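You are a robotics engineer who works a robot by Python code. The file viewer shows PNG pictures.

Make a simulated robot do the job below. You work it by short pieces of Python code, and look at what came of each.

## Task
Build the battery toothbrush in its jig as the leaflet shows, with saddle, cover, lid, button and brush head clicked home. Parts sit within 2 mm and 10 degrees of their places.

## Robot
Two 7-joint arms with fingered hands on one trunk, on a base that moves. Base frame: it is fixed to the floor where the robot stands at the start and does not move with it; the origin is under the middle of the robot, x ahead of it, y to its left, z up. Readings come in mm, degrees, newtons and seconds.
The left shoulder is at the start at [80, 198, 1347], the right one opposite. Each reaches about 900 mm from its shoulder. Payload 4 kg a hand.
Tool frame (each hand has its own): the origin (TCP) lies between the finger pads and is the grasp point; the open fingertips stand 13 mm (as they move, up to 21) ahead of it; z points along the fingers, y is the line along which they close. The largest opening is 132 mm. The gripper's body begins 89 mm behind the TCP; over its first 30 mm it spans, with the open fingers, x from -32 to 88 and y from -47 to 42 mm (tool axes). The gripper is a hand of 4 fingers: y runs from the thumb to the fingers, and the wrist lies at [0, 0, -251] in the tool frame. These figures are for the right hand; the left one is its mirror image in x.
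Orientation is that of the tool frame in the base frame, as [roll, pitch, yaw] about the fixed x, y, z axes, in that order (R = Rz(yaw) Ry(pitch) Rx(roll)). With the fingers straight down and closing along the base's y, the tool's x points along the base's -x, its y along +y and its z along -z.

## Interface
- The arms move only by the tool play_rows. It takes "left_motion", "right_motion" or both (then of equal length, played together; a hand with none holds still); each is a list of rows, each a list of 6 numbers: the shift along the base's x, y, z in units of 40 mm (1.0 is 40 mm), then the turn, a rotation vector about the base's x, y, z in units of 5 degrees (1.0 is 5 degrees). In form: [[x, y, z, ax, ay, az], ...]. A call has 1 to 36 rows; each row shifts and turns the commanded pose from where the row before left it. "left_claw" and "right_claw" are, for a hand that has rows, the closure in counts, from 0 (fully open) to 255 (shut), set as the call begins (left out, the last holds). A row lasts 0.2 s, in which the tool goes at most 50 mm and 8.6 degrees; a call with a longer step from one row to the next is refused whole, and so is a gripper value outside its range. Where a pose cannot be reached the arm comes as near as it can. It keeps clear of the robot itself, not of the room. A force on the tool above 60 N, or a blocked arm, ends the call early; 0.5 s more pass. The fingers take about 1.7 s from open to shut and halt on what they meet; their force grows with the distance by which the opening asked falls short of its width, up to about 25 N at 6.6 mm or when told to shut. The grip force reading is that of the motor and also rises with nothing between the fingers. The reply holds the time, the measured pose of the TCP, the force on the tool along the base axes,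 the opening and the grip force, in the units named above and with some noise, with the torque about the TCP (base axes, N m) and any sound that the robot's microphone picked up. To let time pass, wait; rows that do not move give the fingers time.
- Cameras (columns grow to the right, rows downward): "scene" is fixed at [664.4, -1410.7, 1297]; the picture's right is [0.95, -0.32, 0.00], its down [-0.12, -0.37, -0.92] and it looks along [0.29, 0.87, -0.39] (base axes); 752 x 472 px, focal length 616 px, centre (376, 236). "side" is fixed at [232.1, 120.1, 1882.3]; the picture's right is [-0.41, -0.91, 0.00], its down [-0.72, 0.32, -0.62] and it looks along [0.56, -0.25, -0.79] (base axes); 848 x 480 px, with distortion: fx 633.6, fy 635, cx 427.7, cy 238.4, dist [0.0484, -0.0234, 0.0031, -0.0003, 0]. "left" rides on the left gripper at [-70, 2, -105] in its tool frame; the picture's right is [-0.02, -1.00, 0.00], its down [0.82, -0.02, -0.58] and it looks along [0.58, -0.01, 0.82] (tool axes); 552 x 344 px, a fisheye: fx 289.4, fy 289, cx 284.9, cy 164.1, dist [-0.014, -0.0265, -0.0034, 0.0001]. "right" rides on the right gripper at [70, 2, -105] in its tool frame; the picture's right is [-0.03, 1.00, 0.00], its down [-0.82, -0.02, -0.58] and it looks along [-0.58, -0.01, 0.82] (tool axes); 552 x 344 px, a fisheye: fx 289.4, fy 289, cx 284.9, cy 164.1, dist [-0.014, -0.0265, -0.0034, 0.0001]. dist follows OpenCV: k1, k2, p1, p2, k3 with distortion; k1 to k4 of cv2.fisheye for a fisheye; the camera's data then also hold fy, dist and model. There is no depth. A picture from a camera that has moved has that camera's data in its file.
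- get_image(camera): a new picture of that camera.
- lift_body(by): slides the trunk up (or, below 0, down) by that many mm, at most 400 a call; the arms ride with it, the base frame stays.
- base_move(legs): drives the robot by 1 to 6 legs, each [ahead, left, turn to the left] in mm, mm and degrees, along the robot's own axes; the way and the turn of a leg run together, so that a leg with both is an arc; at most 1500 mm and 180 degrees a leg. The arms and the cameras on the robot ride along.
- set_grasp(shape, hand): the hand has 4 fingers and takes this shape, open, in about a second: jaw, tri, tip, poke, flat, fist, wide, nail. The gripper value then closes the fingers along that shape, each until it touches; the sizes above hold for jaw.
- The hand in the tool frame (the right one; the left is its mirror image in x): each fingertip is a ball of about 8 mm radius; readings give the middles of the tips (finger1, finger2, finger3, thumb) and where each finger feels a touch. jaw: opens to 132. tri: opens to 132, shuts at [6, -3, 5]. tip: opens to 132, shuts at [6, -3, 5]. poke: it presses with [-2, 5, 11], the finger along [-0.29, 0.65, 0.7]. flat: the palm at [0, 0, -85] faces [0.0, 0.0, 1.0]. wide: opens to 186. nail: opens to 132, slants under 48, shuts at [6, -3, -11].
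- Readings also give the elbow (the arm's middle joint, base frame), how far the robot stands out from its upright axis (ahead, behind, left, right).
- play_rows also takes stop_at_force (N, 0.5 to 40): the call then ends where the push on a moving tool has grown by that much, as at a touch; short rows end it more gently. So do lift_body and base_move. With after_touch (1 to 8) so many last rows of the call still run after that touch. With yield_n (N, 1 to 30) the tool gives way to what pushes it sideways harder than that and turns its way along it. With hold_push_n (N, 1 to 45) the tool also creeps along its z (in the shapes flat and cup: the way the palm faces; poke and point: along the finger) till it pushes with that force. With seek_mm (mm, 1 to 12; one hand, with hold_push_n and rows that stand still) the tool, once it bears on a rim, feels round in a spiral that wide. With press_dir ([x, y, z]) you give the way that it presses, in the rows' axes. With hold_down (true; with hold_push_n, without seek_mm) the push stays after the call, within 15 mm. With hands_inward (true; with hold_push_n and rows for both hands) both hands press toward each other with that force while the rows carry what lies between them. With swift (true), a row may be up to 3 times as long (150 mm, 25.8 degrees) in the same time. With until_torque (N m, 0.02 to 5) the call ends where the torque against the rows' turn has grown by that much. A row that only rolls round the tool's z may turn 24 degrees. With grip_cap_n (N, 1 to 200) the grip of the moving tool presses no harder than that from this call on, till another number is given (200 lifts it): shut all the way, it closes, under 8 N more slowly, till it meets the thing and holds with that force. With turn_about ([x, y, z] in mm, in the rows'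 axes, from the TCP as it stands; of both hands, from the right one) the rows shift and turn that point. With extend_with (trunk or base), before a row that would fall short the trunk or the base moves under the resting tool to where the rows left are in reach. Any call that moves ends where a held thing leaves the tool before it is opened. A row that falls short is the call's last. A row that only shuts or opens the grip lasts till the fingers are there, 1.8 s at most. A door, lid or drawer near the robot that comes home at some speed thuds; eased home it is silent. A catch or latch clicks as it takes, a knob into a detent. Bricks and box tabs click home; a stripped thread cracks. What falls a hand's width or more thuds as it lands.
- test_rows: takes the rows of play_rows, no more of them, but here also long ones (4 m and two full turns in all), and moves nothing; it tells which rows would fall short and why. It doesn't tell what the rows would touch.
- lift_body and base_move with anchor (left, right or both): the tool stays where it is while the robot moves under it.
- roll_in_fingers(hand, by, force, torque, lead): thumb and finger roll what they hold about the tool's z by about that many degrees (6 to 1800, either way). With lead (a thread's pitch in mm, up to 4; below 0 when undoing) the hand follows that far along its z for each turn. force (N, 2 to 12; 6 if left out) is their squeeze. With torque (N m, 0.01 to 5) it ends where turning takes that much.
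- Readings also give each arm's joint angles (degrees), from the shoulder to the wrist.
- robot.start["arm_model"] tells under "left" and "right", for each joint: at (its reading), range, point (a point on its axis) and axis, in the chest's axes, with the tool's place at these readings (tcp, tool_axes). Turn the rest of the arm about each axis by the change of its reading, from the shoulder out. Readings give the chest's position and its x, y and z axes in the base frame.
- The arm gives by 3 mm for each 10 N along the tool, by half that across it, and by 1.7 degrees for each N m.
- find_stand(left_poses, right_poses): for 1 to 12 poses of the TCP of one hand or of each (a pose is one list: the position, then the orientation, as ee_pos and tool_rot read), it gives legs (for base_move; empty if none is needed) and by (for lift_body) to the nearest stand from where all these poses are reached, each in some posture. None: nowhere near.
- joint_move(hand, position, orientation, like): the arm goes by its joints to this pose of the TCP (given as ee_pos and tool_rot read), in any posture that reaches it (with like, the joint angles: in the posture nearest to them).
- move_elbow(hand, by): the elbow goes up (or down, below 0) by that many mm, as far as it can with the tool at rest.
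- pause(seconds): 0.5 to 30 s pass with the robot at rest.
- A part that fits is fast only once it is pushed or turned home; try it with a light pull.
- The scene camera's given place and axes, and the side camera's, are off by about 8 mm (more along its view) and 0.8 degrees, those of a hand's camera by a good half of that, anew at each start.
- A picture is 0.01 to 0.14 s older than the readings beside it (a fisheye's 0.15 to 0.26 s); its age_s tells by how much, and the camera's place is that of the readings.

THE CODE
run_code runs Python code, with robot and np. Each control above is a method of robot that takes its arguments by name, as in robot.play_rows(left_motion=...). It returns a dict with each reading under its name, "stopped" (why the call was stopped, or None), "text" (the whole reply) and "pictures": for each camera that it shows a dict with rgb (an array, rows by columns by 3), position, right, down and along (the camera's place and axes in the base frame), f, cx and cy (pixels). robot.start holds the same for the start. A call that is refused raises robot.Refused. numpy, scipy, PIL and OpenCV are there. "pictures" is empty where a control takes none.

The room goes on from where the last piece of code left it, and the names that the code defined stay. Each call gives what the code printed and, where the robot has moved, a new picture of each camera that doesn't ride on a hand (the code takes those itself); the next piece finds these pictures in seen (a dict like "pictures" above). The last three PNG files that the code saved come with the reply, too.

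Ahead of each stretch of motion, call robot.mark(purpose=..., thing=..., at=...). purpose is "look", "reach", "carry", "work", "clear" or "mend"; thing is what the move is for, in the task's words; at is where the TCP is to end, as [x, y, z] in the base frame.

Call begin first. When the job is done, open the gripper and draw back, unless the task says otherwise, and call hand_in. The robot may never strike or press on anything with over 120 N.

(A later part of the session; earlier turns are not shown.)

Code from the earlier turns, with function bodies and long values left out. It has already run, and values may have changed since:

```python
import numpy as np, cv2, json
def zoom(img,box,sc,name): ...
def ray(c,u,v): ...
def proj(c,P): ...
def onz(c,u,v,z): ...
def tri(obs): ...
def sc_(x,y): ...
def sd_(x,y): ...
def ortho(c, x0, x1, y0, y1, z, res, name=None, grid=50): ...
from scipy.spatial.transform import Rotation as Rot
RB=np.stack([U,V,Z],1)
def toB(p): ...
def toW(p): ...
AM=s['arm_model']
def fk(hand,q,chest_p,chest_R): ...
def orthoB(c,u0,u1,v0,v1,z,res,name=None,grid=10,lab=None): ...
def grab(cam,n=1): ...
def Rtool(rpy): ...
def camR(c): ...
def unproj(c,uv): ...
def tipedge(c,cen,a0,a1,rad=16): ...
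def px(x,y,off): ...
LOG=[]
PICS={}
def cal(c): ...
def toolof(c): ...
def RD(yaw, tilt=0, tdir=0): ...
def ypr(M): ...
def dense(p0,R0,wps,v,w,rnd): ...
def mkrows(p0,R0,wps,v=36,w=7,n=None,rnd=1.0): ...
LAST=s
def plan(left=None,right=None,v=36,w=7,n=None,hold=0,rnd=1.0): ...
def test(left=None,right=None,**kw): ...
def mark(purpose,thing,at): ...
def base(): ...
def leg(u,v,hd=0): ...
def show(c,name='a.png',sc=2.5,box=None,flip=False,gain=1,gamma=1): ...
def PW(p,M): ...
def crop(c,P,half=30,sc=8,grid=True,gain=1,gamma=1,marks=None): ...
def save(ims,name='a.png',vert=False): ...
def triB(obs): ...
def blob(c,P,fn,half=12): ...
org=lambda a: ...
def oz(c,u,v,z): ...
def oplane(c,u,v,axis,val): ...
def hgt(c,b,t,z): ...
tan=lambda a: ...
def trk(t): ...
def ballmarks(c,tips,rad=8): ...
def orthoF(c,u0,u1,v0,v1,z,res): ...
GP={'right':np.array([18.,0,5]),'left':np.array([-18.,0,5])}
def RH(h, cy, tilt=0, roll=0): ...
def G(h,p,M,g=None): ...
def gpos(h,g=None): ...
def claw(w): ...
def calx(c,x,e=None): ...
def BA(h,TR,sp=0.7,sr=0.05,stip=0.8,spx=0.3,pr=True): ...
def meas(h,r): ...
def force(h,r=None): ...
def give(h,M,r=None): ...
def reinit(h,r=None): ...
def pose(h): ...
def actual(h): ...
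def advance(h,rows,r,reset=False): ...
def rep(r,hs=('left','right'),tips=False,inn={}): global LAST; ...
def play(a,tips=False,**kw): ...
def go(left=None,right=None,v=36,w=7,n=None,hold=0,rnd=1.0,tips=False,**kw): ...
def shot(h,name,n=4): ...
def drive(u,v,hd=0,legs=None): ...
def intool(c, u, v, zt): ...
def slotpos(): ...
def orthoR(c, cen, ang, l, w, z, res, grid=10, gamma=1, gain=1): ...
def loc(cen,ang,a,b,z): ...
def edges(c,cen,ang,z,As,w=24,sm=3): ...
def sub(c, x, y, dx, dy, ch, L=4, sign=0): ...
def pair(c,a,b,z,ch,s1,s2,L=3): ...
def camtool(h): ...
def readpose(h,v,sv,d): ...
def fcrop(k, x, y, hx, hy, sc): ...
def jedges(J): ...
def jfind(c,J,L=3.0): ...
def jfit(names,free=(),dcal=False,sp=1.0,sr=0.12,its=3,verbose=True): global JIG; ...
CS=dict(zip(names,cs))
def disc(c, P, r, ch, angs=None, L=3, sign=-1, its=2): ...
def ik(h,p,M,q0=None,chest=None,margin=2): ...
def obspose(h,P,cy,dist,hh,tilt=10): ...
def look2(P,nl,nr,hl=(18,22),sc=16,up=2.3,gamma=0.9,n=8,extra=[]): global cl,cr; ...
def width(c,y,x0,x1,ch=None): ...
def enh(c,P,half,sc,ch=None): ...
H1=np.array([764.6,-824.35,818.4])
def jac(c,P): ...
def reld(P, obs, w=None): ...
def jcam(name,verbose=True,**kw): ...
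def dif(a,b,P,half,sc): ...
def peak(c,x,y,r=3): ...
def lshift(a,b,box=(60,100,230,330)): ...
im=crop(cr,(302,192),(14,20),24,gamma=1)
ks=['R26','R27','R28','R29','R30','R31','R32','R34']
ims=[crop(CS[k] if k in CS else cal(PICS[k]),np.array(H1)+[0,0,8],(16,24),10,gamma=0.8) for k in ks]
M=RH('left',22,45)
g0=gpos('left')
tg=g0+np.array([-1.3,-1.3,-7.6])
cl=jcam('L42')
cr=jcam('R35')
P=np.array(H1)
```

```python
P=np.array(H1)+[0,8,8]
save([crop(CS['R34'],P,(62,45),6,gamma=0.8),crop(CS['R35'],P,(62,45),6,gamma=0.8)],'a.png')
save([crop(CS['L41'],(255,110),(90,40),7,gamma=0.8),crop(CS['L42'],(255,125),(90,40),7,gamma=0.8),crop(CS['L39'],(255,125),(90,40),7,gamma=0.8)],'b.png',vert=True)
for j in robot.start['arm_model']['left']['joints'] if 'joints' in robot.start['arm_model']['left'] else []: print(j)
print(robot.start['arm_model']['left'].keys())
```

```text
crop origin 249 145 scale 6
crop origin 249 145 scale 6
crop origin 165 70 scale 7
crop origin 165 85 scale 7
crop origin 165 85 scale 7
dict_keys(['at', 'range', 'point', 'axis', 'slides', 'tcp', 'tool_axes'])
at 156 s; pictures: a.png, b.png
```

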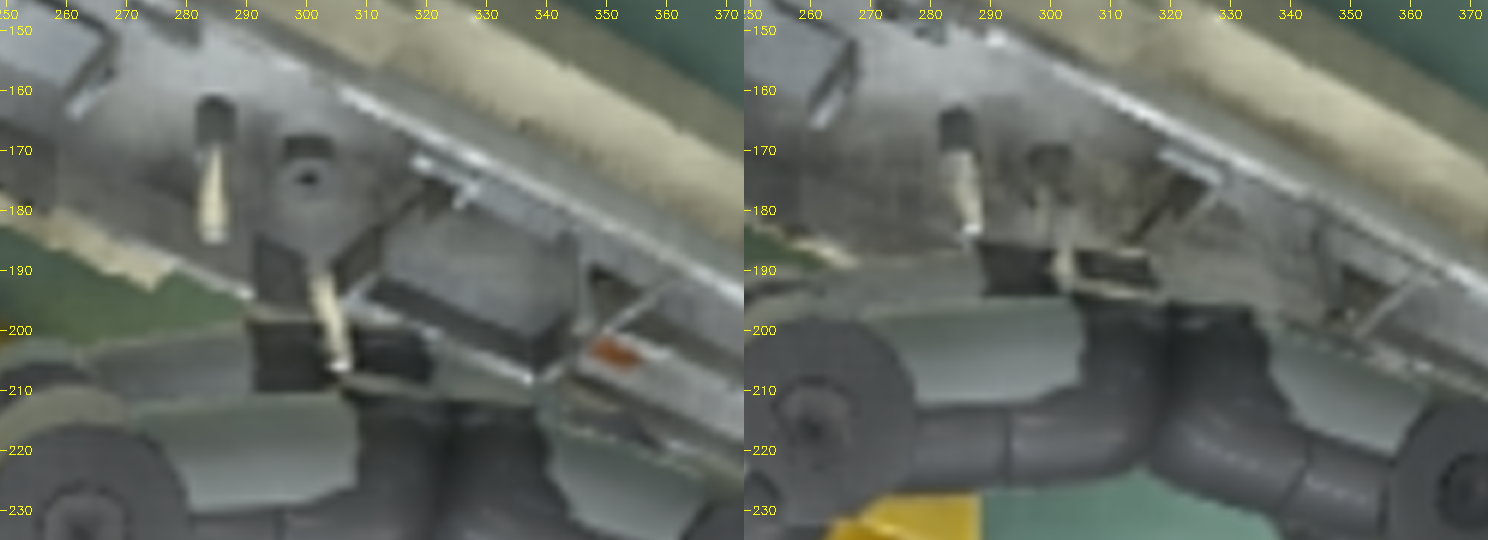

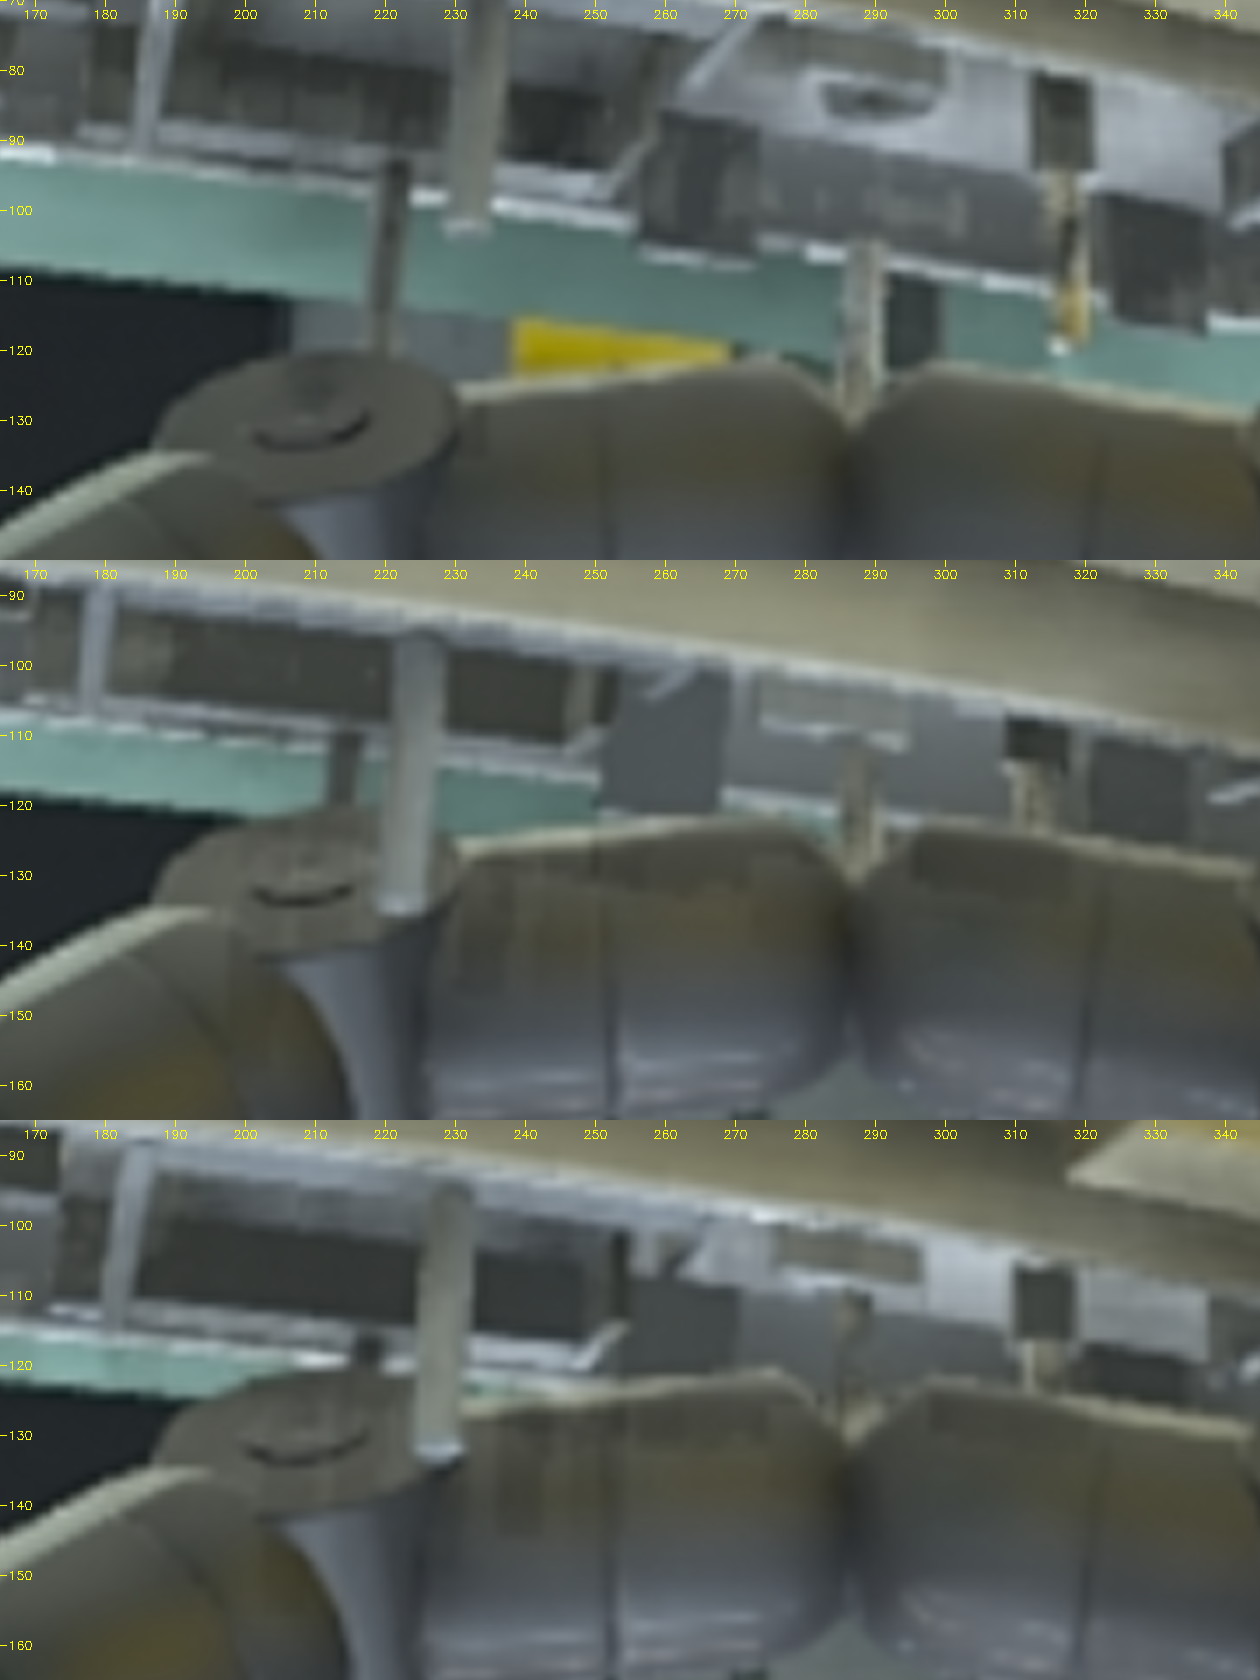

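```python
rng=np.random.default_rng(0)
rg=np.array(AM['left']['range'])
def ikall(h,p,M,n=25,chest=None):
    rg=np.array(AM[h]['range']);out=[]
    for i in range(n):
        q0=rg[:,0]+(rg[:,1]-rg[:,0])*rng.random(7)
        q,e=ik(h,p,M,q0,chest)
        if e<1.5: out.append(q)
    return out
for cy in (60,70,80,90,100,110):
    for t in (45,55):
        M=RH('left',cy,t);p,_=G('left',np.array(H1)+[0,0,13],M)
        q,e=ik('left',p,M)
        s=ikall('left',p,M,12)
        print(cy,t,'cont',q.round(),round(e,1),'| others',[list(x.round().astype(int)) for x in s[:3]])
```

```text
60 45 cont [-16.  20. -12.  92. 162. 147. -63.] 32.2 | others [[np.int64(-15), np.int64(-14), np.int64(73), np.int64(18), np.int64(79), np.int64(-111), np.int64(-164)], [np.int64(-15), np.int64(-7), np.int64(41), np.int64(55), np.int64(88), np.int64(-125), np.int64(-148)], [np.int64(-15), np.int64(-13), np.int64(62), np.int64(34), np.int64(82), np.int64(-117), np.int64(-157)]]
60 55 cont [-12.  23. -12.  84. 162. 156. -76.] 48.4 | others [[np.int64(-11), np.int64(-7), np.int64(68), np.int64(9), np.int64(88), np.int64(-114), np.int64(-170)], [np.int64(-11), np.int64(14), np.int64(-1), np.int64(77), np.int64(103), np.int64(-133), np.int64(-142)], [np.int64(-11), np.int64(-2), np.int64(37), np.int64(49), np.int64(97), np.int64(-127), np.int64(-151)]]
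70 45 cont [-17.  17. -12. 100. 162. 144. -51.] 50.1 | others [[np.int64(-14), np.int64(-22), np.int64(69), np.int64(35), np.int64(79), np.int64(-107), np.int64(-156)]]
70 55 cont [-11.  20. -12.  92. 162. 155. -66.] 70.9 | others [[np.int64(-10), np.int64(-17), np.int64(63), np.int64(31), np.int64(-162), np.int64(110), np.int64(-52)], [np.int64(-10), np.int64(-18), np.int64(65), np.int64(28), np.int64(-162), np.int64(110), np.int64(-53)]]
80 45 cont [-18.  14. -12. 107. 162. 138. -36.] 64.9 | others [[np.int64(-14), np.int64(-32), np.int64(82), np.int64(28), np.int64(-162), np.int64(94), np.int64(-34)], [np.int64(-14), np.int64(-32), np.int64(82), np.int64(28), np.int64(-162), np.int64(94), np.int64(-34)], [np.int64(-14), np.int64(-19), np.int64(42), np.int64(69), np.int64(79), np.int64(-107), np.int64(-142)]]
80 55 cont [-11.  16. -12. 101. 162. 151. -52.] 91.7 | others [[np.int64(-9), np.int64(-14), np.int64(34), np.int64(69), np.int64(-160), np.int64(109), np.int64(-37)], [np.int64(-9), np.int64(-8), np.int64(20), np.int64(79), np.int64(91), np.int64(-111), np.int64(-144)], [np.int64(-9), np.int64(-14), np.int64(32), np.int64(70), np.int64(-160), np.int64(109), np.int64(-37)]]
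90 45 cont [-22.  10. -12. 114. 162. 129. -17.] 74.5 | others [[np.int64(-15), np.int64(-35), np.int64(66), np.int64(53), np.int64(-162), np.int64(91), np.int64(-20)], [np.int64(-15), np.int64(-38), np.int64(76), np.int64(43), np.int64(-160), np.int64(87), np.int64(-21)], [np.int64(-15), np.int64(9), np.int64(-24), np.int64(114), np.int64(76), np.int64(-104), np.int64(-130)]]
90 55 cont [-16.  12. -12. 112. 162. 141. -30.] 108.0 | others [[np.int64(-10), np.int64(-36), np.int64(73), np.int64(40), np.int64(-149), np.int64(89), np.int64(-32)], [np.int64(-10), np.int64(-3), np.int64(-3), np.int64(99), np.int64(86), np.int64(-101), np.int64(-140)], [np.int64(-10), np.int64(8), np.int64(-24), np.int64(110), np.int64(-157), np.int64(101), np.int64(-23)]]
100 45 cont [-28.   4. -12. 121. 162. 114.   6.] 76.0 | others [[np.int64(-17), np.int64(-9), np.int64(1), np.int64(106), np.int64(68), np.int64(-94), np.int64(-126)], [np.int64(-17), np.int64(-36), np.int64(56), np.int64(69), np.int64(-162), np.int64(84), np.int64(-5)], [np.int64(-17), np.int64(-6), np.int64(-4), np.int64(109), np.int64(68), np.int64(-94), np.int64(-126)]]
100 55 cont [-29.   3. -12. 124. 162. 113.   8.] 112.8 | others [[np.int64(-12), np.int64(-4), np.int64(-11), np.int64(109), np.int64(78), np.int64(-89), np.int64(-138)], [np.int64(-12), np.int64(-23), np.int64(26), np.int64(87), np.int64(-152), np.int64(86), np.int64(-12)], [np.int64(-12), np.int64(-24), np.int64(28), np.int64(86), np.int64(78), np.int64(-86), np.int64(-143)]]
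110 45 cont [-35.  -2. -12. 124. 162.  95.  30.] 67.8 | others [[np.int64(-20), np.int64(-41), np.int64(57), np.int64(73), np.int64(-162), np.int64(72), np.int64(9)], [np.int64(-20), np.int64(-44), np.int64(63), np.int64(67), np.int64(58), np.int64(-70), np.int64(-133)], [np.int64(-20), np.int64(-41), np.int64(57), np.int64(73), np.int64(-162), np.int64(72), np.int64(9)]]
110 55 cont [-45. -13. -12. 125. 162.  64.  57.] 96.2 | others [[np.int64(-15), np.int64(-10), np.int64(-10), np.int64(113), np.int64(70), np.int64(-76), np.int64(-135)], [np.int64(-15), np.int64(-10), np.int64(-10), np.int64(113), np.int64(70), np.int64(-76), np.int64(-135)], [np.int64(-15), np.int64(-32), np.int64(33), np.int64(87), np.int64(70), np.int64(-72), np.int64(-140)]]
at 156 s; pictures: none, as the robot has not moved
```

```python
cp0=np.array(LAST['chest position']);cR0=np.array(LAST['chest axes']).T
def chest(du=0,dv=0,dz=0,hd=0):
    b=np.array(LAST['robot x, y, heading'][:2]+[0.]) if isinstance(LAST['robot x, y, heading'],list) else np.r_[LAST['robot x, y, heading'][:2],0]
    Rz=Rot.from_euler('z',hd,degrees=True).as_matrix();cp=np.array(LAST['chest position']);cR=np.array(LAST['chest axes']).T
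    return (b+Rz@(cp-b)+RB@np.array([du,dv,dz]),Rz@cR)
def qs(q): return ' '.join('%4d'%round(x) for x in q)
for dv,dz in ((-100,0),(-200,0),(-300,0),(-400,0),(-200,-100),(-300,-100),(-200,-200),(0,-200)):
    q=np.array(LAST['left_joint angles']);out=[]
    for cy in (30,45,60,70,80,90):
        M=RH('left',cy,55);p,_=G('left',np.array(H1)+[0,0,13],M)
        q,e=ik('left',p,M,q,chest(0,dv,dz))
        out.append('%d:%.0f'%(cy,e))
        if cy==80: q80=q
    print(dv,dz,out,qs(q80))
```

```text
-100 0 ['30:0', '45:0', '60:0', '70:22', '80:46', '90:69']    7   12  -12   98  162  158  -75
-200 0 ['30:1', '45:0', '60:0', '70:0', '80:0', '90:20']   22   -2   17   76  162  158  -88
-300 0 ['30:9', '45:3', '60:0', '70:0', '80:0', '90:0']   35   -4   50   33  150  160 -110
-400 0 ['30:1', '45:1', '60:10', '70:17', '80:24', '90:27']   44   52  -24   41  140  162 -126
-200 -100 ['30:61', '45:36', '60:7', '70:0', '80:0', '90:9']   22  -30   82   39  162  158  -88
-300 -100 ['30:83', '45:66', '60:42', '70:23', '80:3', '90:0']   35  -15   91    4  149  162 -110
-200 -200 ['30:119', '45:94', '60:72', '70:54', '80:32', '90:18']   20  -39   93   49  162  162  -80
0 -200 ['30:37', '45:0', '60:21', '70:33', '80:35', '90:40']  -14   19  -12  129  162  162  -34
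at 156 s; pictures: none, as the robot has not moved
```

```python
def segd(a,b,c,d):
    s=np.linspace(0,1,15)[:,None];A=a+(b-a)*s;B=c+(d-c)*s
    return np.linalg.norm(A[:,None]-B[None],axis=2).min()
def armpts(h,q,ch):
    P,_=fk(h,q,*ch);return np.array([toB(x) for x in P])
def armgap(ql,qr,ch):
    A=armpts('left',ql,ch);B=armpts('right',qr,ch)
    return min(segd(A[i],A[i+1],B[j],B[j+1]) for i in range(1,6) for j in range(1,6))
pr,Mr=pose('right')
for du,dvt in ((0,-240),(0,-270),(15,-260)):
    ql=np.array(LAST['left_joint angles']);qr=np.array(LAST['right_joint angles'])
    M=RH('left',46,45);p,_=G('left',np.array(H1)+[0,0,38],M)
    for f in np.linspace(0,1,5):
        ch=chest(du*f,dvt*f)
        ql,e=ik('left',p,M,ql,ch);qr,e2=ik('right',pr,Mr,qr,ch)
        print(round(dvt*f),qs(ql),round(e,1),'|',qs(qr),round(e2,1),'gap',round(armgap(ql,qr,ch)))
    for cy,t,z in ((60,50,30),(75,55,20),(85,56,12),(90,56,12),(90,10,12)):
        M=RH('left',cy,t);p,_=G('left',np.array(H1)+[0,0,z],M)
        ql,e=ik('left',p,M,ql,ch);print('   ',cy,t,qs(ql),round(e,1),'gap',round(armgap(ql,qr,ch)),armpts('left',ql,ch)[[3,4,5,6]].round().tolist())
```

```text
0  -17    9   20   67  162  149  -77 0.0 |  -19  -41   49   99  141  121   34 0.0 gap 207
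-60   -9    1   33   61  149  161  -94 0.0 |  -31  -35   48   95  138  122   44 0.0 gap 203
-120   -1   -8   54   42  143  162 -107 0.0 |  -40  -28   46   90  136  123   53 0.0 gap 180
-180    7  -10   66   27  138  162 -117 0.0 |  -48  -18   44   82  135  123   60 0.0 gap 155
-240   14   -6   71   15  132  162 -127 0.0 |  -54   -8   41   74  135  121   66 0.0 gap 128
    60 50   20   -8   63   24  141  162 -117 0.0 gap 148 [[579.0, -770.0, 1111.0], [663.0, -739.0, 1058.0], [855.0, -668.0, 1020.0], [828.0, -715.0, 975.0]]
    75 55   26  -11   55   36  156  156 -102 0.0 gap 169 [[551.0, -768.0, 1082.0], [632.0, -728.0, 1030.0], [815.0, -637.0, 994.0], [800.0, -692.0, 954.0]]
    85 56   29   -8   32   63  162  156  -92 0.0 gap 185 [[519.0, -778.0, 1038.0], [602.0, -731.0, 995.0], [782.0, -628.0, 983.0], [777.0, -686.0, 943.0]]
    90 56   31   10  -12   94  162  160  -87 1.8 gap 195 [[504.0, -785.0, 1009.0], [588.0, -734.0, 976.0], [765.0, -627.0, 983.0], [765.0, -685.0, 944.0]]
    90 10    3    0   -6  117  134  144  -57 0.0 gap 82 [[467.0, -816.0, 1004.0], [571.0, -809.0, 1005.0], [765.0, -797.0, 1078.0], [765.0, -809.0, 1009.0]]
0  -17    9   20   67  162  149  -77 0.0 |  -19  -41   49   99  141  121   34 0.0 gap 207
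-68   -8    0   35   59  148  162  -96 0.0 |  -32  -34   48   95  138  122   46 0.0 gap 200
-135    1   -9   58   38  142  162 -109 0.0 |  -42  -25   46   88  136  123   55 0.0 gap 174
-202    9   -9   68   22  136  162 -121 0.0 |  -50  -15   43   79  135  122   62 0.0 gap 145
-270   18   -3   71   10  130  161 -131 0.0 |  -56   -2   38   70  135  120   70 0.0 gap 114
    60 50   24   -4   64   18  138  162 -122 0.0 gap 134 [[590.0, -786.0, 1122.0], [670.0, -750.0, 1066.0], [855.0, -668.0, 1020.0], [828.0, -715.0, 975.0]]
    75 55   30   -7   56   30  151  159 -109 0.0 gap 155 [[563.0, -783.0, 1092.0], [639.0, -738.0, 1037.0], [815.0, -637.0, 994.0], [800.0, -692.0, 954.0]]
    85 56   33  -11   50   41  162  152  -96 0.0 gap 167 [[537.0, -791.0, 1071.0], [611.0, -741.0, 1019.0], [782.0, -628.0, 983.0], [777.0, -686.0, 943.0]]
    90 56   35   -8   33   61  162  156  -92 0.0 gap 177 [[518.0, -801.0, 1040.0], [595.0, -746.0, 997.0], [765.0, -627.0, 983.0], [765.0, -685.0, 943.0]]
    90 10    9  -22   36   91  140  135  -57 0.0 gap 75 [[464.0, -845.0, 1033.0], [567.0, -828.0, 1024.0], [765.0, -797.0, 1078.0], [765.0, -809.0, 1009.0]]
0  -17    9   20   67  162  149  -77 0.0 |  -19  -41   49   99  141  121   34 0.0 gap 207
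-65   -9   -1   35   60  149  162  -96 0.0 |  -32  -35   48   96  138  122   46 0.0 gap 201
-130    0  -11   59   40  143  162 -108 0.0 |  -43  -27   46   90  136  123   55 0.0 gap 176
-195    9  -13   71   24  136  162 -120 0.0 |  -51  -17   44   82  134  123   63 0.0 gap 148
-260   17   -9   75   12  130  161 -130 0.0 |  -57   -6   40   73  135  121   70 0.0 gap 117
    60 50   23  -10   69   19  139  162 -121 0.0 gap 136 [[588.0, -784.0, 1121.0], [669.0, -749.0, 1065.0], [855.0, -668.0, 1020.0], [828.0, -715.0, 975.0]]
    75 55   30  -13   60   31  151  159 -108 0.0 gap 156 [[563.0, -782.0, 1092.0], [639.0, -738.0, 1036.0], [815.0, -637.0, 994.0], [800.0, -692.0, 954.0]]
    85 56   33  -16   54   42  162  152  -96 0.0 gap 167 [[537.0, -791.0, 1071.0], [611.0, -741.0, 1019.0], [782.0, -628.0, 983.0], [777.0, -686.0, 943.0]]
    90 56   35  -13   37   62  162  156  -92 0.0 gap 176 [[518.0, -801.0, 1041.0], [595.0, -746.0, 998.0], [765.0, -627.0, 983.0], [765.0, -685.0, 943.0]]
    90 10    7  -26   39   92  141  134  -54 0.0 gap 77 [[463.0, -837.0, 1036.0], [566.0, -824.0, 1026.0], [765.0, -797.0, 1078.0], [765.0, -809.0, 1009.0]]
at 156 s; pictures: none, as the robot has not moved
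```

```python
tgt=np.array(H1)+[0,0,4]
for cy,dist,hh,t in ((235,150,105,20),(228,150,100,22),(240,150,105,25)):
    pr,Mr=obspose('right',tgt,cy,dist,hh,t)
    print('obs',cy,pr.round())
    ql=np.array(LAST['left_joint angles']);qr=np.array(LAST['right_joint angles'])
    M=RH('left',47,36);p,_=G('left',np.array(H1)+[0,0,38],M)
    for f in np.linspace(0,1,4):
        ch=chest(0,-255*f)
        ql,e=ik('left',p,M,ql,ch);qr,e2=ik('right',pr,Mr,qr,ch)
        print(round(-255*f),qs(ql),round(e,1),'|',qs(qr),round(e2,1),'gap',round(armgap(ql,qr,ch)))
    for cy,t,z in ((65,46,30),(83,55,12)):
        M=RH('left',cy,t);p,_=G('left',np.array(H1)+[0,0,z],M)
        ql,e=ik('left',p,M,ql,ch);print('   ',cy,t,qs(ql),round(e,1),'gap',round(armgap(ql,qr,ch)))
    print([ (pr+Mr@np.array(x)).round() for x in ([18,74,5],[18,-74,5],[-18,74,5],[-18,-74,5],[70,0,-105])])
```

```text
obs 235 [ 737. -871.  861.]
0  -21    2   30   68  158  144  -70 0.0 |   -7  -42   45  102  159  111    8 0.0 gap 209
-85   -9   -9   44   62  146  156  -91 0.0 |  -26  -36   44   99  155  108   28 0.0 gap 209
-170    3  -16   61   48  136  161 -110 0.0 |  -40  -26   42   91  151  107   42 0.0 gap 189
-255   14  -16   71   32  129  162 -125 0.0 |  -50  -13   39   81  148  105   53 0.0 gap 156
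    65 46   22  -12   62   35  141  162 -113 0.0 gap 181
    83 55   30  -12   49   44  162  152  -94 0.0 gap 205
[array([ 668., -841.,  850.]), array([ 789., -926.,  850.]), array([ 687., -814.,  862.]), array([ 808., -898.,  862.]), array([ 679., -955.,  935.])]
obs 228 [ 733. -866.  859.]
0  -21    2   30   68  158  144  -70 0.0 |   -9  -44   43  105  161  105   20 0.0 gap 213
-85   -9   -9   44   62  146  156  -91 0.0 |  -29  -38   42  102  155  102   40 0.0 gap 213
-170    3  -16   61   48  136  161 -110 0.0 |  -43  -27   41   94  150  102   54 0.0 gap 184
-255   14  -16   71   32  129  162 -125 0.0 |  -53  -14   38   83  146  102   64 0.0 gap 148
    65 46   22  -12   62   35  141  162 -113 0.0 gap 172
    83 55   30  -12   49   44  162  152  -94 0.0 gap 193
[array([ 668., -827.,  848.]), array([ 778., -926.,  848.]), array([ 691., -803.,  861.]), array([ 800., -902.,  861.]), array([ 663., -943.,  930.])]
obs 240 [ 744. -869.  869.]
0  -21    2   30   68  158  144  -70 0.0 |   -2  -32   28  113  162  116   -2 0.0 gap 217
-85   -9   -9   44   62  146  156  -91 0.0 |  -22  -27   27  111  160  110   19 0.0 gap 217
-170    3  -16   61   48  136  161 -110 0.0 |  -37  -19   25  104  156  106   35 0.0 gap 202
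-255   14  -16   71   32  129  162 -125 0.0 |  -48   -8   23   95  152  104   46 0.0 gap 169
    65 46   22  -12   62   35  141  162 -113 0.0 gap 194
    83 55   30  -12   49   44  162  152  -94 0.0 gap 219
[array([ 673., -844.,  857.]), array([ 801., -918.,  857.]), array([ 689., -816.,  872.]), array([ 817., -890.,  872.]), array([ 690., -962.,  935.])]
at 156 s; pictures: none, as the robot has not moved
```

```python
for k in ['L%d'%i for i in range(20,33)]:
    p,M_=PICS[k]['tool'];print(k,(p+M_@GP['left']).round(1),M_[:,2].round(2),M_[:,0].round(2))
ks=['L24','L25','L26','L27','L30','L31','L32']
ims=[crop(cal(PICS[k]),(289,108),(22,32),8,gamma=0.8) for k in ks]
save([np.hstack(ims[:4]),np.hstack(ims[3:])],'a.png',vert=True)
for dz in (0,80):
  for cy in (70,80,90):
    q=np.array(LAST['left_joint angles']);out=[]
    for t in (10,15,20,25,30,35):
        M=RH('left',cy,t);p,_=G('left',np.array(H1)+[0,0,12],M)
        q,e=ik('left',p,M,q,chest(0,0,dz));out.append('%d:%.0f(%d,%d,%d)'%(t,e,q[2],q[4],q[5]))
    print(dz,cy,out)
```

```text
L20 [ 772.2 -562.1  813.5] [-0.   -0.71 -0.71] [ 0.   -0.71  0.71]
L21 [ 772.3 -562.1  815.4] [-0.   -0.71 -0.71] [ 0.   -0.71  0.71]
L22 [ 772.2 -562.1  831.4] [-0.   -0.71 -0.71] [ 0.   -0.71  0.71]
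L23 [ 765.  -838.2  842.2] [-0.6  -0.38 -0.71] [-0.6  -0.38  0.71]
L24 [ 763.  -838.   837.3] [-0.6  -0.38 -0.71] [-0.6  -0.38  0.71]
L25 [ 762.4 -838.   837.1] [-0.6  -0.38 -0.71] [-0.6  -0.38  0.71]
L26 [ 762.4 -838.   837.1] [-0.6  -0.38 -0.71] [-0.6  -0.38  0.71]
L27 [ 762.6 -837.8  833.4] [-0.6  -0.38 -0.71] [-0.6  -0.38  0.71]
L28 [ 762.8 -837.9  829.5] [-0.6  -0.38 -0.71] [-0.6  -0.38  0.7 ]
L29 [ 763.4 -837.7  828.5] [-0.6  -0.38 -0.71] [-0.6  -0.38  0.7 ]
L30 [ 773.5 -530.1  829.1] [-0.   -0.71 -0.7 ] [ 0.   -0.7   0.71]
L31 [ 771.4 -531.9  812.9] [ 0.   -0.71 -0.71] [-0.   -0.71  0.71]
L32 [ 772.1 -531.2  831.8] [ 0.   -0.71 -0.71] [-0.   -0.71  0.71]
crop origin 267 76 scale 8
crop origin 267 76 scale 8
crop origin 267 76 scale 8
crop origin 267 76 scale 8
crop origin 267 76 scale 8
crop origin 267 76 scale 8
crop origin 267 76 scale 8
0 70 ['10:0(26,144,127)', '15:0(25,150,126)', '20:0(24,156,124)', '25:0(22,161,124)', '30:9(-12,161,130)', '35:24(-12,161,134)']
0 80 ['10:0(25,144,125)', '15:0(24,151,123)', '20:0(23,157,120)', '25:0(-11,161,122)', '30:17(-12,161,125)', '35:34(-12,161,129)']
0 90 ['10:0(24,145,123)', '15:0(24,151,120)', '20:0(22,158,116)', '25:3(-12,161,117)', '30:21(-12,161,119)', '35:39(-12,161,122)']
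80 70 ['10:0(21,155,107)', '15:0(20,161,106)', '20:8(-12,161,110)', '25:25(-12,161,114)', '30:41(-12,161,118)', '35:56(-12,161,123)']
80 80 ['10:0(20,155,105)', '15:0(20,161,103)', '20:12(-12,161,107)', '25:30(-12,161,110)', '30:47(-12,161,113)', '35:64(-12,161,117)']
80 90 ['10:0(20,155,103)', '15:0(20,161,100)', '20:13(-12,161,103)', '25:31(-12,161,104)', '30:49(-12,161,106)', '35:67(-12,161,108)']
at 156 s; pictures: a.png
```

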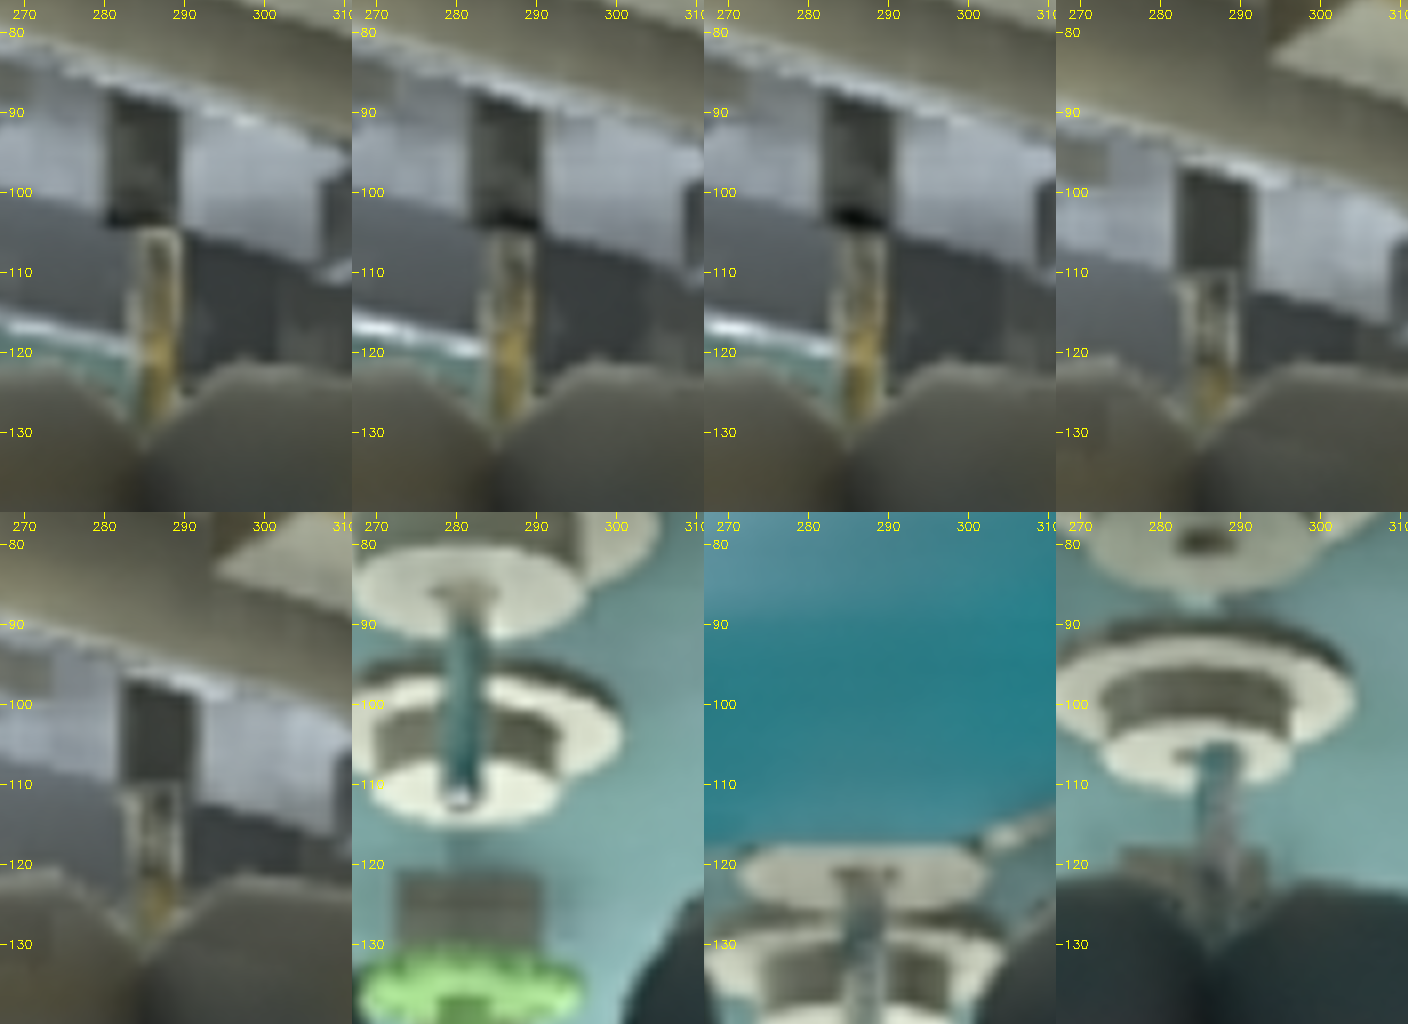

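```python
HO=np.array([773,-562.2,805.3])
for cy,t in ((90,58),(80,58),(70,58),(60,58),(80,20),(70,20)):
    M=RH('left',cy,t);p,_=G('left',HO+[0,0,10],M)
    q=np.array([-10,10,20,70,150,150,-80.]);ql,e=ik('left',p,M,q)
    print(cy,t,qs(ql),round(e,1))
for cy,dist,hh,t in ((215,150,95,18),(205,150,95,18),(225,150,95,18)):
    pr,Mr=obspose('right',HO+[0,0,5],cy,dist,hh,t);qr,e=ik('right',pr,Mr)
    print(cy,pr.round(),qs(qr),round(e,1),armgap(ql,qr,chest()))
```

```text
90 58   34   15  -12   84  162  159  -92 2.0
80 58   31    3   26   52  154  162 -105 0.0
70 58   27    6   37   32  148  162 -115 0.0
60 58   24   13   38   20  142  162 -124 0.0
80 20   14  -10   22   92  143  143  -75 0.0
70 20   13  -10   26   87  139  147  -87 0.0
215 [ 729. -598.  835.]  -57   -7   34   76  141  104   79 0.0 105.82676407409107
205 [ 724. -590.  835.]  -60   -5   33   74  136  106   91 0.0 87.15973505328958
225 [ 736. -605.  835.]  -54   -9   35   76  145  102   67 0.0 123.24113226173587
at 156 s; pictures: none, as the robot has not moved
```

```python
QL={}
for cy,t in ((85,58),(85,22),(100,22)):
    M=RH('left',cy,t);p,_=G('left',HO+[0,0,10],M)
    q=np.array([-10,10,20,70,150,150,-80.]);QL[cy,t],e=ik('left',p,M,q);print(cy,t,qs(QL[cy,t]),round(e,1),armpts('left',QL[cy,t],chest())[2:].round().tolist())
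for cy,dist,hh,t in ((225,155,85,28),(220,155,80,30),(230,155,85,28),(215,155,70,35)):
    pr,Mr=obspose('right',HO+[0,0,5],cy,dist,hh,t);qr,e=ik('right',pr,Mr)
    print(cy,t,pr.round(),qs(qr),round(e,1),[round(armgap(q,qr,chest())) for q in QL.values()],armpts('right',qr,chest())[2:].round().tolist())
    print('   ',[ (pr+Mr@np.array(x)).round().tolist() for x in ([18,74,5],[18,-74,5],[-18,74,5],[-18,-74,5],[70,0,-105])])
```

```text
85 58   32    4   17   63  159  160  -98 0.0 [[461.0, -571.0, 1175.0], [539.0, -522.0, 1031.0], [617.0, -472.0, 984.0], [791.0, -361.0, 960.0], [786.0, -420.0, 923.0], [772.0, -573.0, 827.0]]
85 22   16  -10   21   92  147  141  -70 0.0 [[423.0, -585.0, 1178.0], [486.0, -567.0, 1019.0], [585.0, -539.0, 1006.0], [780.0, -484.0, 1052.0], [778.0, -510.0, 987.0], [772.0, -578.0, 819.0]]
100 22   16  -13   18   98  154  133  -50 0.0 [[417.0, -587.0, 1179.0], [467.0, -572.0, 1016.0], [566.0, -543.0, 1003.0], [759.0, -485.0, 1052.0], [764.0, -511.0, 987.0], [776.0, -578.0, 819.0]]
225 28 [ 740. -601.  843.]  -54  -15   35   83  149   89   74 0.0 [194, 144, 147] [[428.0, -1008.0, 1181.0], [480.0, -934.0, 1035.0], [540.0, -850.0, 1020.0], [657.0, -685.0, 1065.0], [680.0, -662.0, 1003.0], [740.0, -601.0, 843.0]]
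    [[678.0, -559.0, 830.0], [783.0, -663.0, 830.0], [701.0, -536.0, 847.0], [805.0, -641.0, 847.0], [662.0, -680.0, 902.0]]
220 30 [ 738. -597.  841.]  -57  -15   33   83  146   87   82 0.0 [183, 136, 139] [[430.0, -1009.0, 1181.0], [477.0, -936.0, 1033.0], [532.0, -849.0, 1017.0], [642.0, -678.0, 1059.0], [669.0, -655.0, 998.0], [738.0, -597.0, 841.0]]
    [[681.0, -549.0, 828.0], [776.0, -662.0, 828.0], [704.0, -529.0, 846.0], [800.0, -642.0, 846.0], [652.0, -670.0, 897.0]]
230 28 [ 744. -604.  843.]  -52  -16   35   83  153   88   66 0.0 [205, 154, 158] [[426.0, -1008.0, 1181.0], [481.0, -936.0, 1035.0], [544.0, -855.0, 1020.0], [668.0, -694.0, 1065.0], [689.0, -669.0, 1003.0], [744.0, -604.0, 843.0]]
    [[678.0, -567.0, 830.0], [792.0, -662.0, 830.0], [699.0, -542.0, 847.0], [812.0, -638.0, 847.0], [672.0, -689.0, 902.0]]
215 35 [ 738. -592.  841.]  -60  -16   31   84  141   81   94 0.0 [172, 129, 132] [[431.0, -1012.0, 1181.0], [470.0, -942.0, 1029.0], [520.0, -853.0, 1011.0], [620.0, -674.0, 1047.0], [653.0, -651.0, 989.0], [738.0, -592.0, 841.0]]
    [[686.0, -538.0, 826.0], [771.0, -659.0, 826.0], [710.0, -521.0, 847.0], [795.0, -642.0, 847.0], [642.0, -659.0, 887.0]]
at 156 s; pictures: none, as the robot has not moved
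```

```python
def handpts(h,w):
    # spheres (tool frame) for a hand opened to w mm
    f=np.clip(w/132,0,1);S=np.array([(8,-11),(27,-14),(52,-35),(50,-60),(40,-85)],float);O=np.array([(74,5),(76,-20),(72,-45),(58,-70),(40,-90)],float)
    Y=S+(O-S)*f;Y=np.vstack([Y,(Y[1:]+Y[:-1])/2]);pts=[]
    for x in (18,-18):
        for s in (1,-1):
            for y,z in Y: pts.append((x,s*y,z,10))
    for x in (-12,15):
        for y in (-25,0,25):
            for z in (-108,-130): pts.append((x,y,z,23))
    pts+=[(72,0,-112,18),(50,0,-120,20),(0,0,-170,48),(0,0,-220,52)]
    P=np.array(pts,float)
    if h=='left': P[:,0]*=-1
    return P
def rowposes(h,rows):
    p,M=pose(h);out=[]
    for r in rows:
        r=np.array(r);p=p+RB.T@(r[:3]*40);M=RB.T@Rot.from_rotvec(np.radians(r[3:]*5)).as_matrix()@RB@M;out.append((p,M))
    return out
def handgap(a,b,wl,wr):
    A=handpts('left',wl);B=handpts('right',wr)
    PA=a[0]+A[:,:3]@a[1].T;PB=b[0]+B[:,:3]@b[1].T
    return (np.linalg.norm(PA[:,None]-PB[None],axis=2)-A[:,3][:,None]-B[:,3][None]).min()
def gaps(pl,wl=None,wr=None):
    wl=LAST['left_width'] if wl is None else wl;wr=LAST['right_width'] if wr is None else wr
    n=len(next(iter(pl.values())))
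    L=rowposes('left',pl.get('left_motion',[[0]*6]*n));R_=rowposes('right',pl.get('right_motion',[[0]*6]*n))
    return [round(handgap(a,b,wl,wr)) for a,b in zip(L,R_)]
print(handgap(pose('left'),pose('right'),0,132))
M0=RH('left',22,45);M1=RH('left',85,58);Mm=RH('left',70,50)
g=gpos('left')
TIPT=GP['left']+M0.T@np.array([6.6,1.0,-12.8])
hov=HO+[0,0,6]
L=[G('left',g+[1,1,30],M0),G('left',[770,-640,866],Mm),G('left',hov+[0,0,22],M1,TIPT),G('left',hov,M1,TIPT)]
pr,Mr=obspose('right',HO+[0,0,5],225,162,85,28);p0,Mr0=pose('right')
Rr=[(p0+[-8,-10,22],Mr0),(np.array([722,-720,885.]),Mr),(pr+[-4,-10,25],Mr),(pr,Mr)]
pl=plan(L,Rr,hold=4);print(len(pl['left_motion']),gaps(pl));r=test(L,Rr)
```

```text
18.22834600273263
17 [20, 25, 28, 30, 30, 30, 28, 26, 24, 19, 13, 9, 8, 8, 8, 8, 8]
every row is in reach
left fingertips at the last pose, as now bent (base frame): [[866.0, -385.0, 827.0], [868.0, -403.0, 858.0], [879.0, -402.0, 858.0], [878.0, -382.0, 827.0]]
right fingertips at the last pose, as now bent (base frame): [[776.0, -411.0, 830.0], [793.0, -384.0, 847.0], [917.0, -465.0, 847.0], [900.0, -492.0, 830.0]]
at 156 s; pictures: scene, side
```

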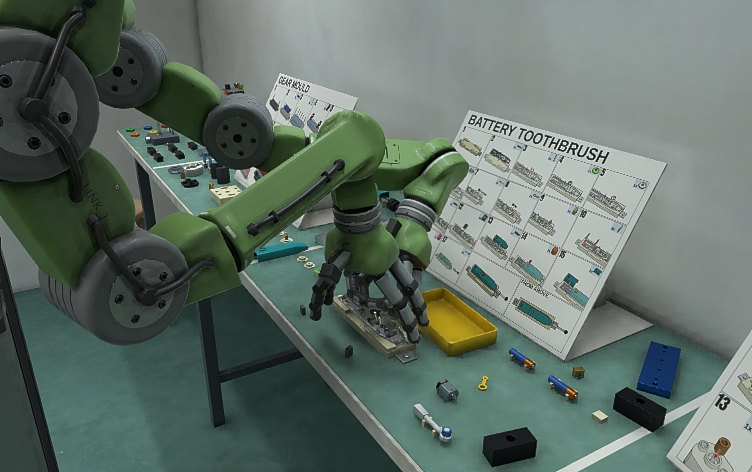

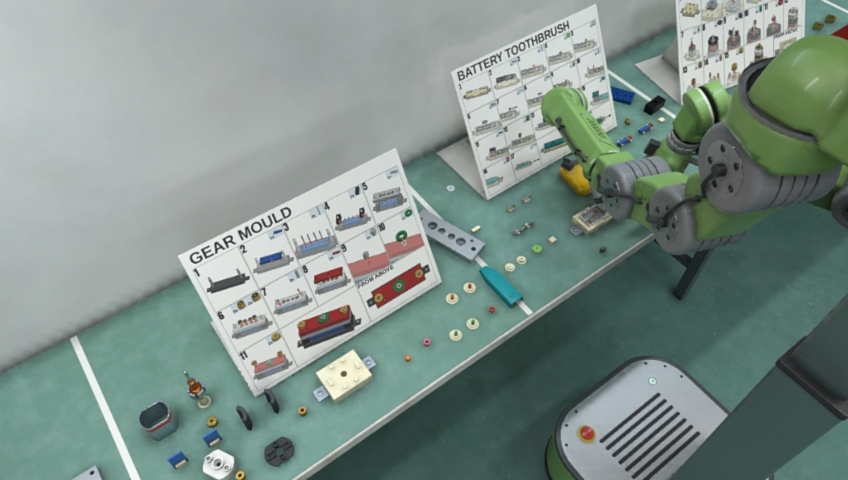

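```python
pr=pr+[-6,-2,0]
Rr=[(p0+[-8,-10,22],Mr0),(np.array([718,-720,885.]),Mr),(pr+[-4,-10,25],Mr),(pr,Mr)]
mark('mend','rear pin back to its holder for a new grip',L[-1][0])
r=go(L,Rr,v=30,hold=4)
cl=shot('left','L43',10);cr=shot('right','R36',10)
mk=[([hov],(255,0,0)),([HO],(0,0,255))]
save([crop(cl,HO+[0,0,8],(24,28),14,gamma=0.9,marks=mk),crop(cr,HO+[0,0,10],(24,28),14,gamma=0.9,marks=mk)],'a.png')
show(cr,'b.png',2)
```

```text
t 160.2 stopped None []
  left G [ 771.7  -563.6   825.71] ypr [-95.4  -4.5 -57.3] inn [0.6, 2.4, 0.6] F [ 0.2 -0.1  0.2] T [-0.02 -0.04  0.  ] w 0.2 g 12.4 q [ 32  -5  36  50 163 154 -95] touch [[-18.0, -0.3, -4.0], None, None, [-18.7, -1.5, -4.1]]
  right G [ 713.44 -622.81  844.88] ypr [-134.9   19.3   19.3] inn [-1.1, 0.4, 1.4] F [0.  0.1 0.2] T [0.01 0.03 0.01] w 132.0 g 0.1 q [-55 -15  29  89 148  90  74] touch None
crop origin 263 79 scale 14
crop origin 259 141 scale 14
at 160 s; pictures: scene, side, a.png, b.png
```

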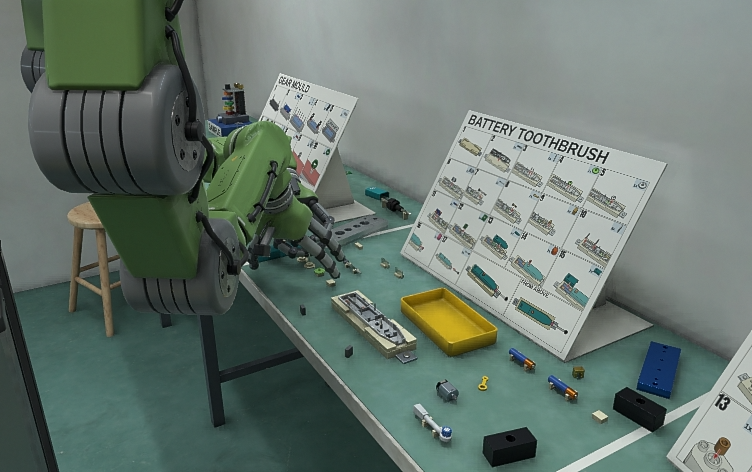

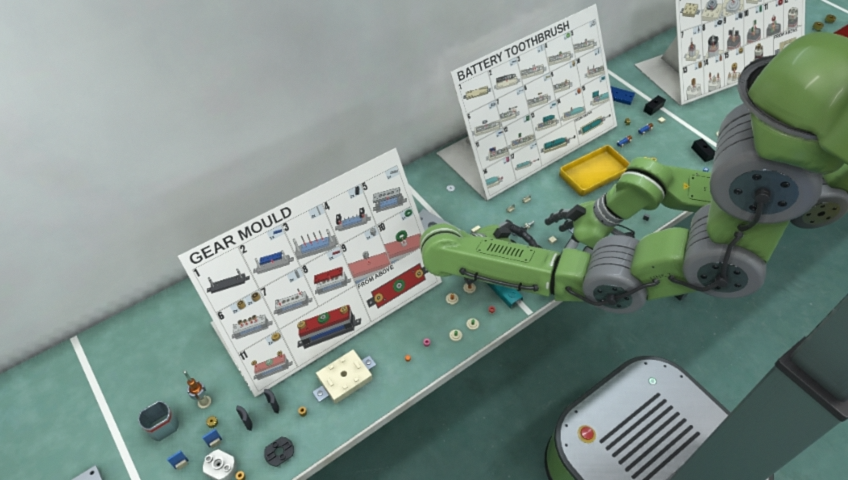

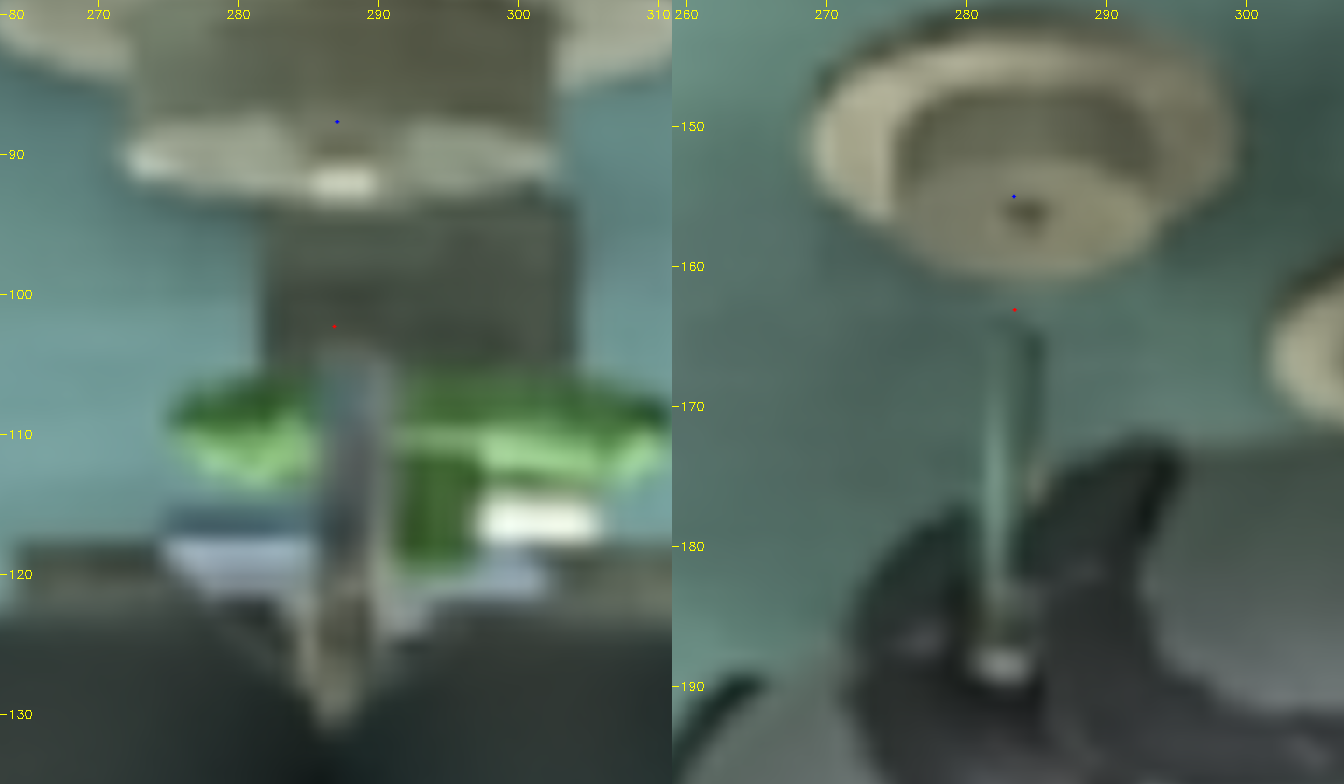

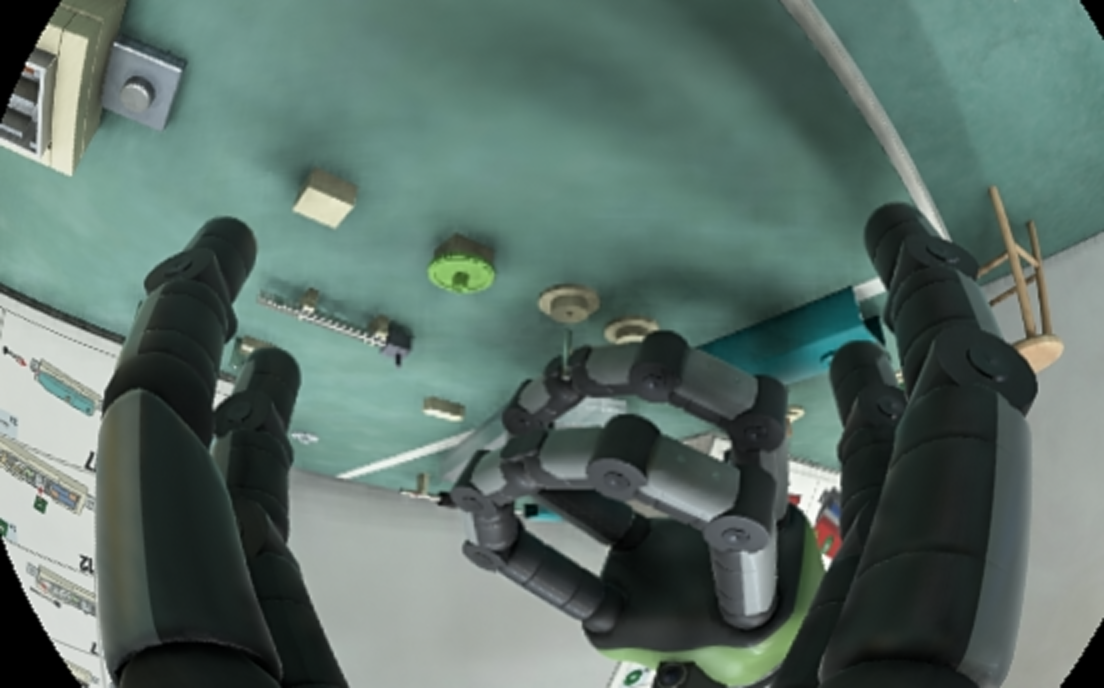

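```python
Hh,e=triB([(cl,287.4,90.3),(cr,284.4,156.2)]);print(Hh,e)
d,res=reld(HO,[(cl,(287.4,90.3),(288.2,105.0)),(cr,(284.4,156.2),(283.4,165.0))]);print(d,res)
print(proj(cr,toW(np.array([HO+d,HO+d+[0,0,16.5]]))),proj(cl,toW(np.array([HO+d,HO+d+[0,0,10]]))))
print(pose('left')[0],actual('left')[0])
```

```text
[ 772.97 -561.6   806.28] [0.32, 0.32]
[ 0.47 -0.22  6.1 ] [-0.22 -0.25 -0.31  0.44]
[[282.71 163.37]
 [282.83 186.82]] [[288.08 102.62]
 [287.74 127.48]]
[ 770.67 -574.64  837.63] [ 770.67 -574.64  837.63]
at 160 s; pictures: none, as the robot has not moved
```

```python
p,M=pose('left')
mark('mend','rear pin into its holder',p+[-0.45,0.2,-10])
r=go([(p+[-0.45,0.2,-3],M),(p+[-0.45,0.2,-10],M)],n=6,hold=3,stop_at_force=2.5,rnd=0.3)
cl=shot('left','L44',8);cr=shot('right','R37',8)
save([crop(cl,HO+[0,0,4],(24,28),14,gamma=0.9),crop(cr,HO+[0,0,6],(24,28),14,gamma=0.9)],'a.png')
```

```text
t 161.8 stopped stopped in row 5 (left hand): the force on the tool changed by as much as was asked; the commanded pose now lies on the row's line, as far along as the tool got ["stopped in row 5 (left hand): the force on the tool changed by as much as was asked; the commanded pose now lies on the row's line, as far along as the tool got"]
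  left G [ 771.42 -563.96  818.8 ] ypr [-95.4  -4.5 -57.1] inn ([0.2, -0.6, 3.1], 'reset') F [-0.3 -0.3 -0.3] T [ 0.01 -0.    0.03] w 0.2 g 11.8 q [ 32  -4  35  49 164 152 -94] touch [[-17.5, -0.2, -3.0], None, None, [-17.3, -1.9, -4.3]]
crop origin 263 86 scale 14
crop origin 259 135 scale 14
at 162 s; pictures: scene, side, a.png
```

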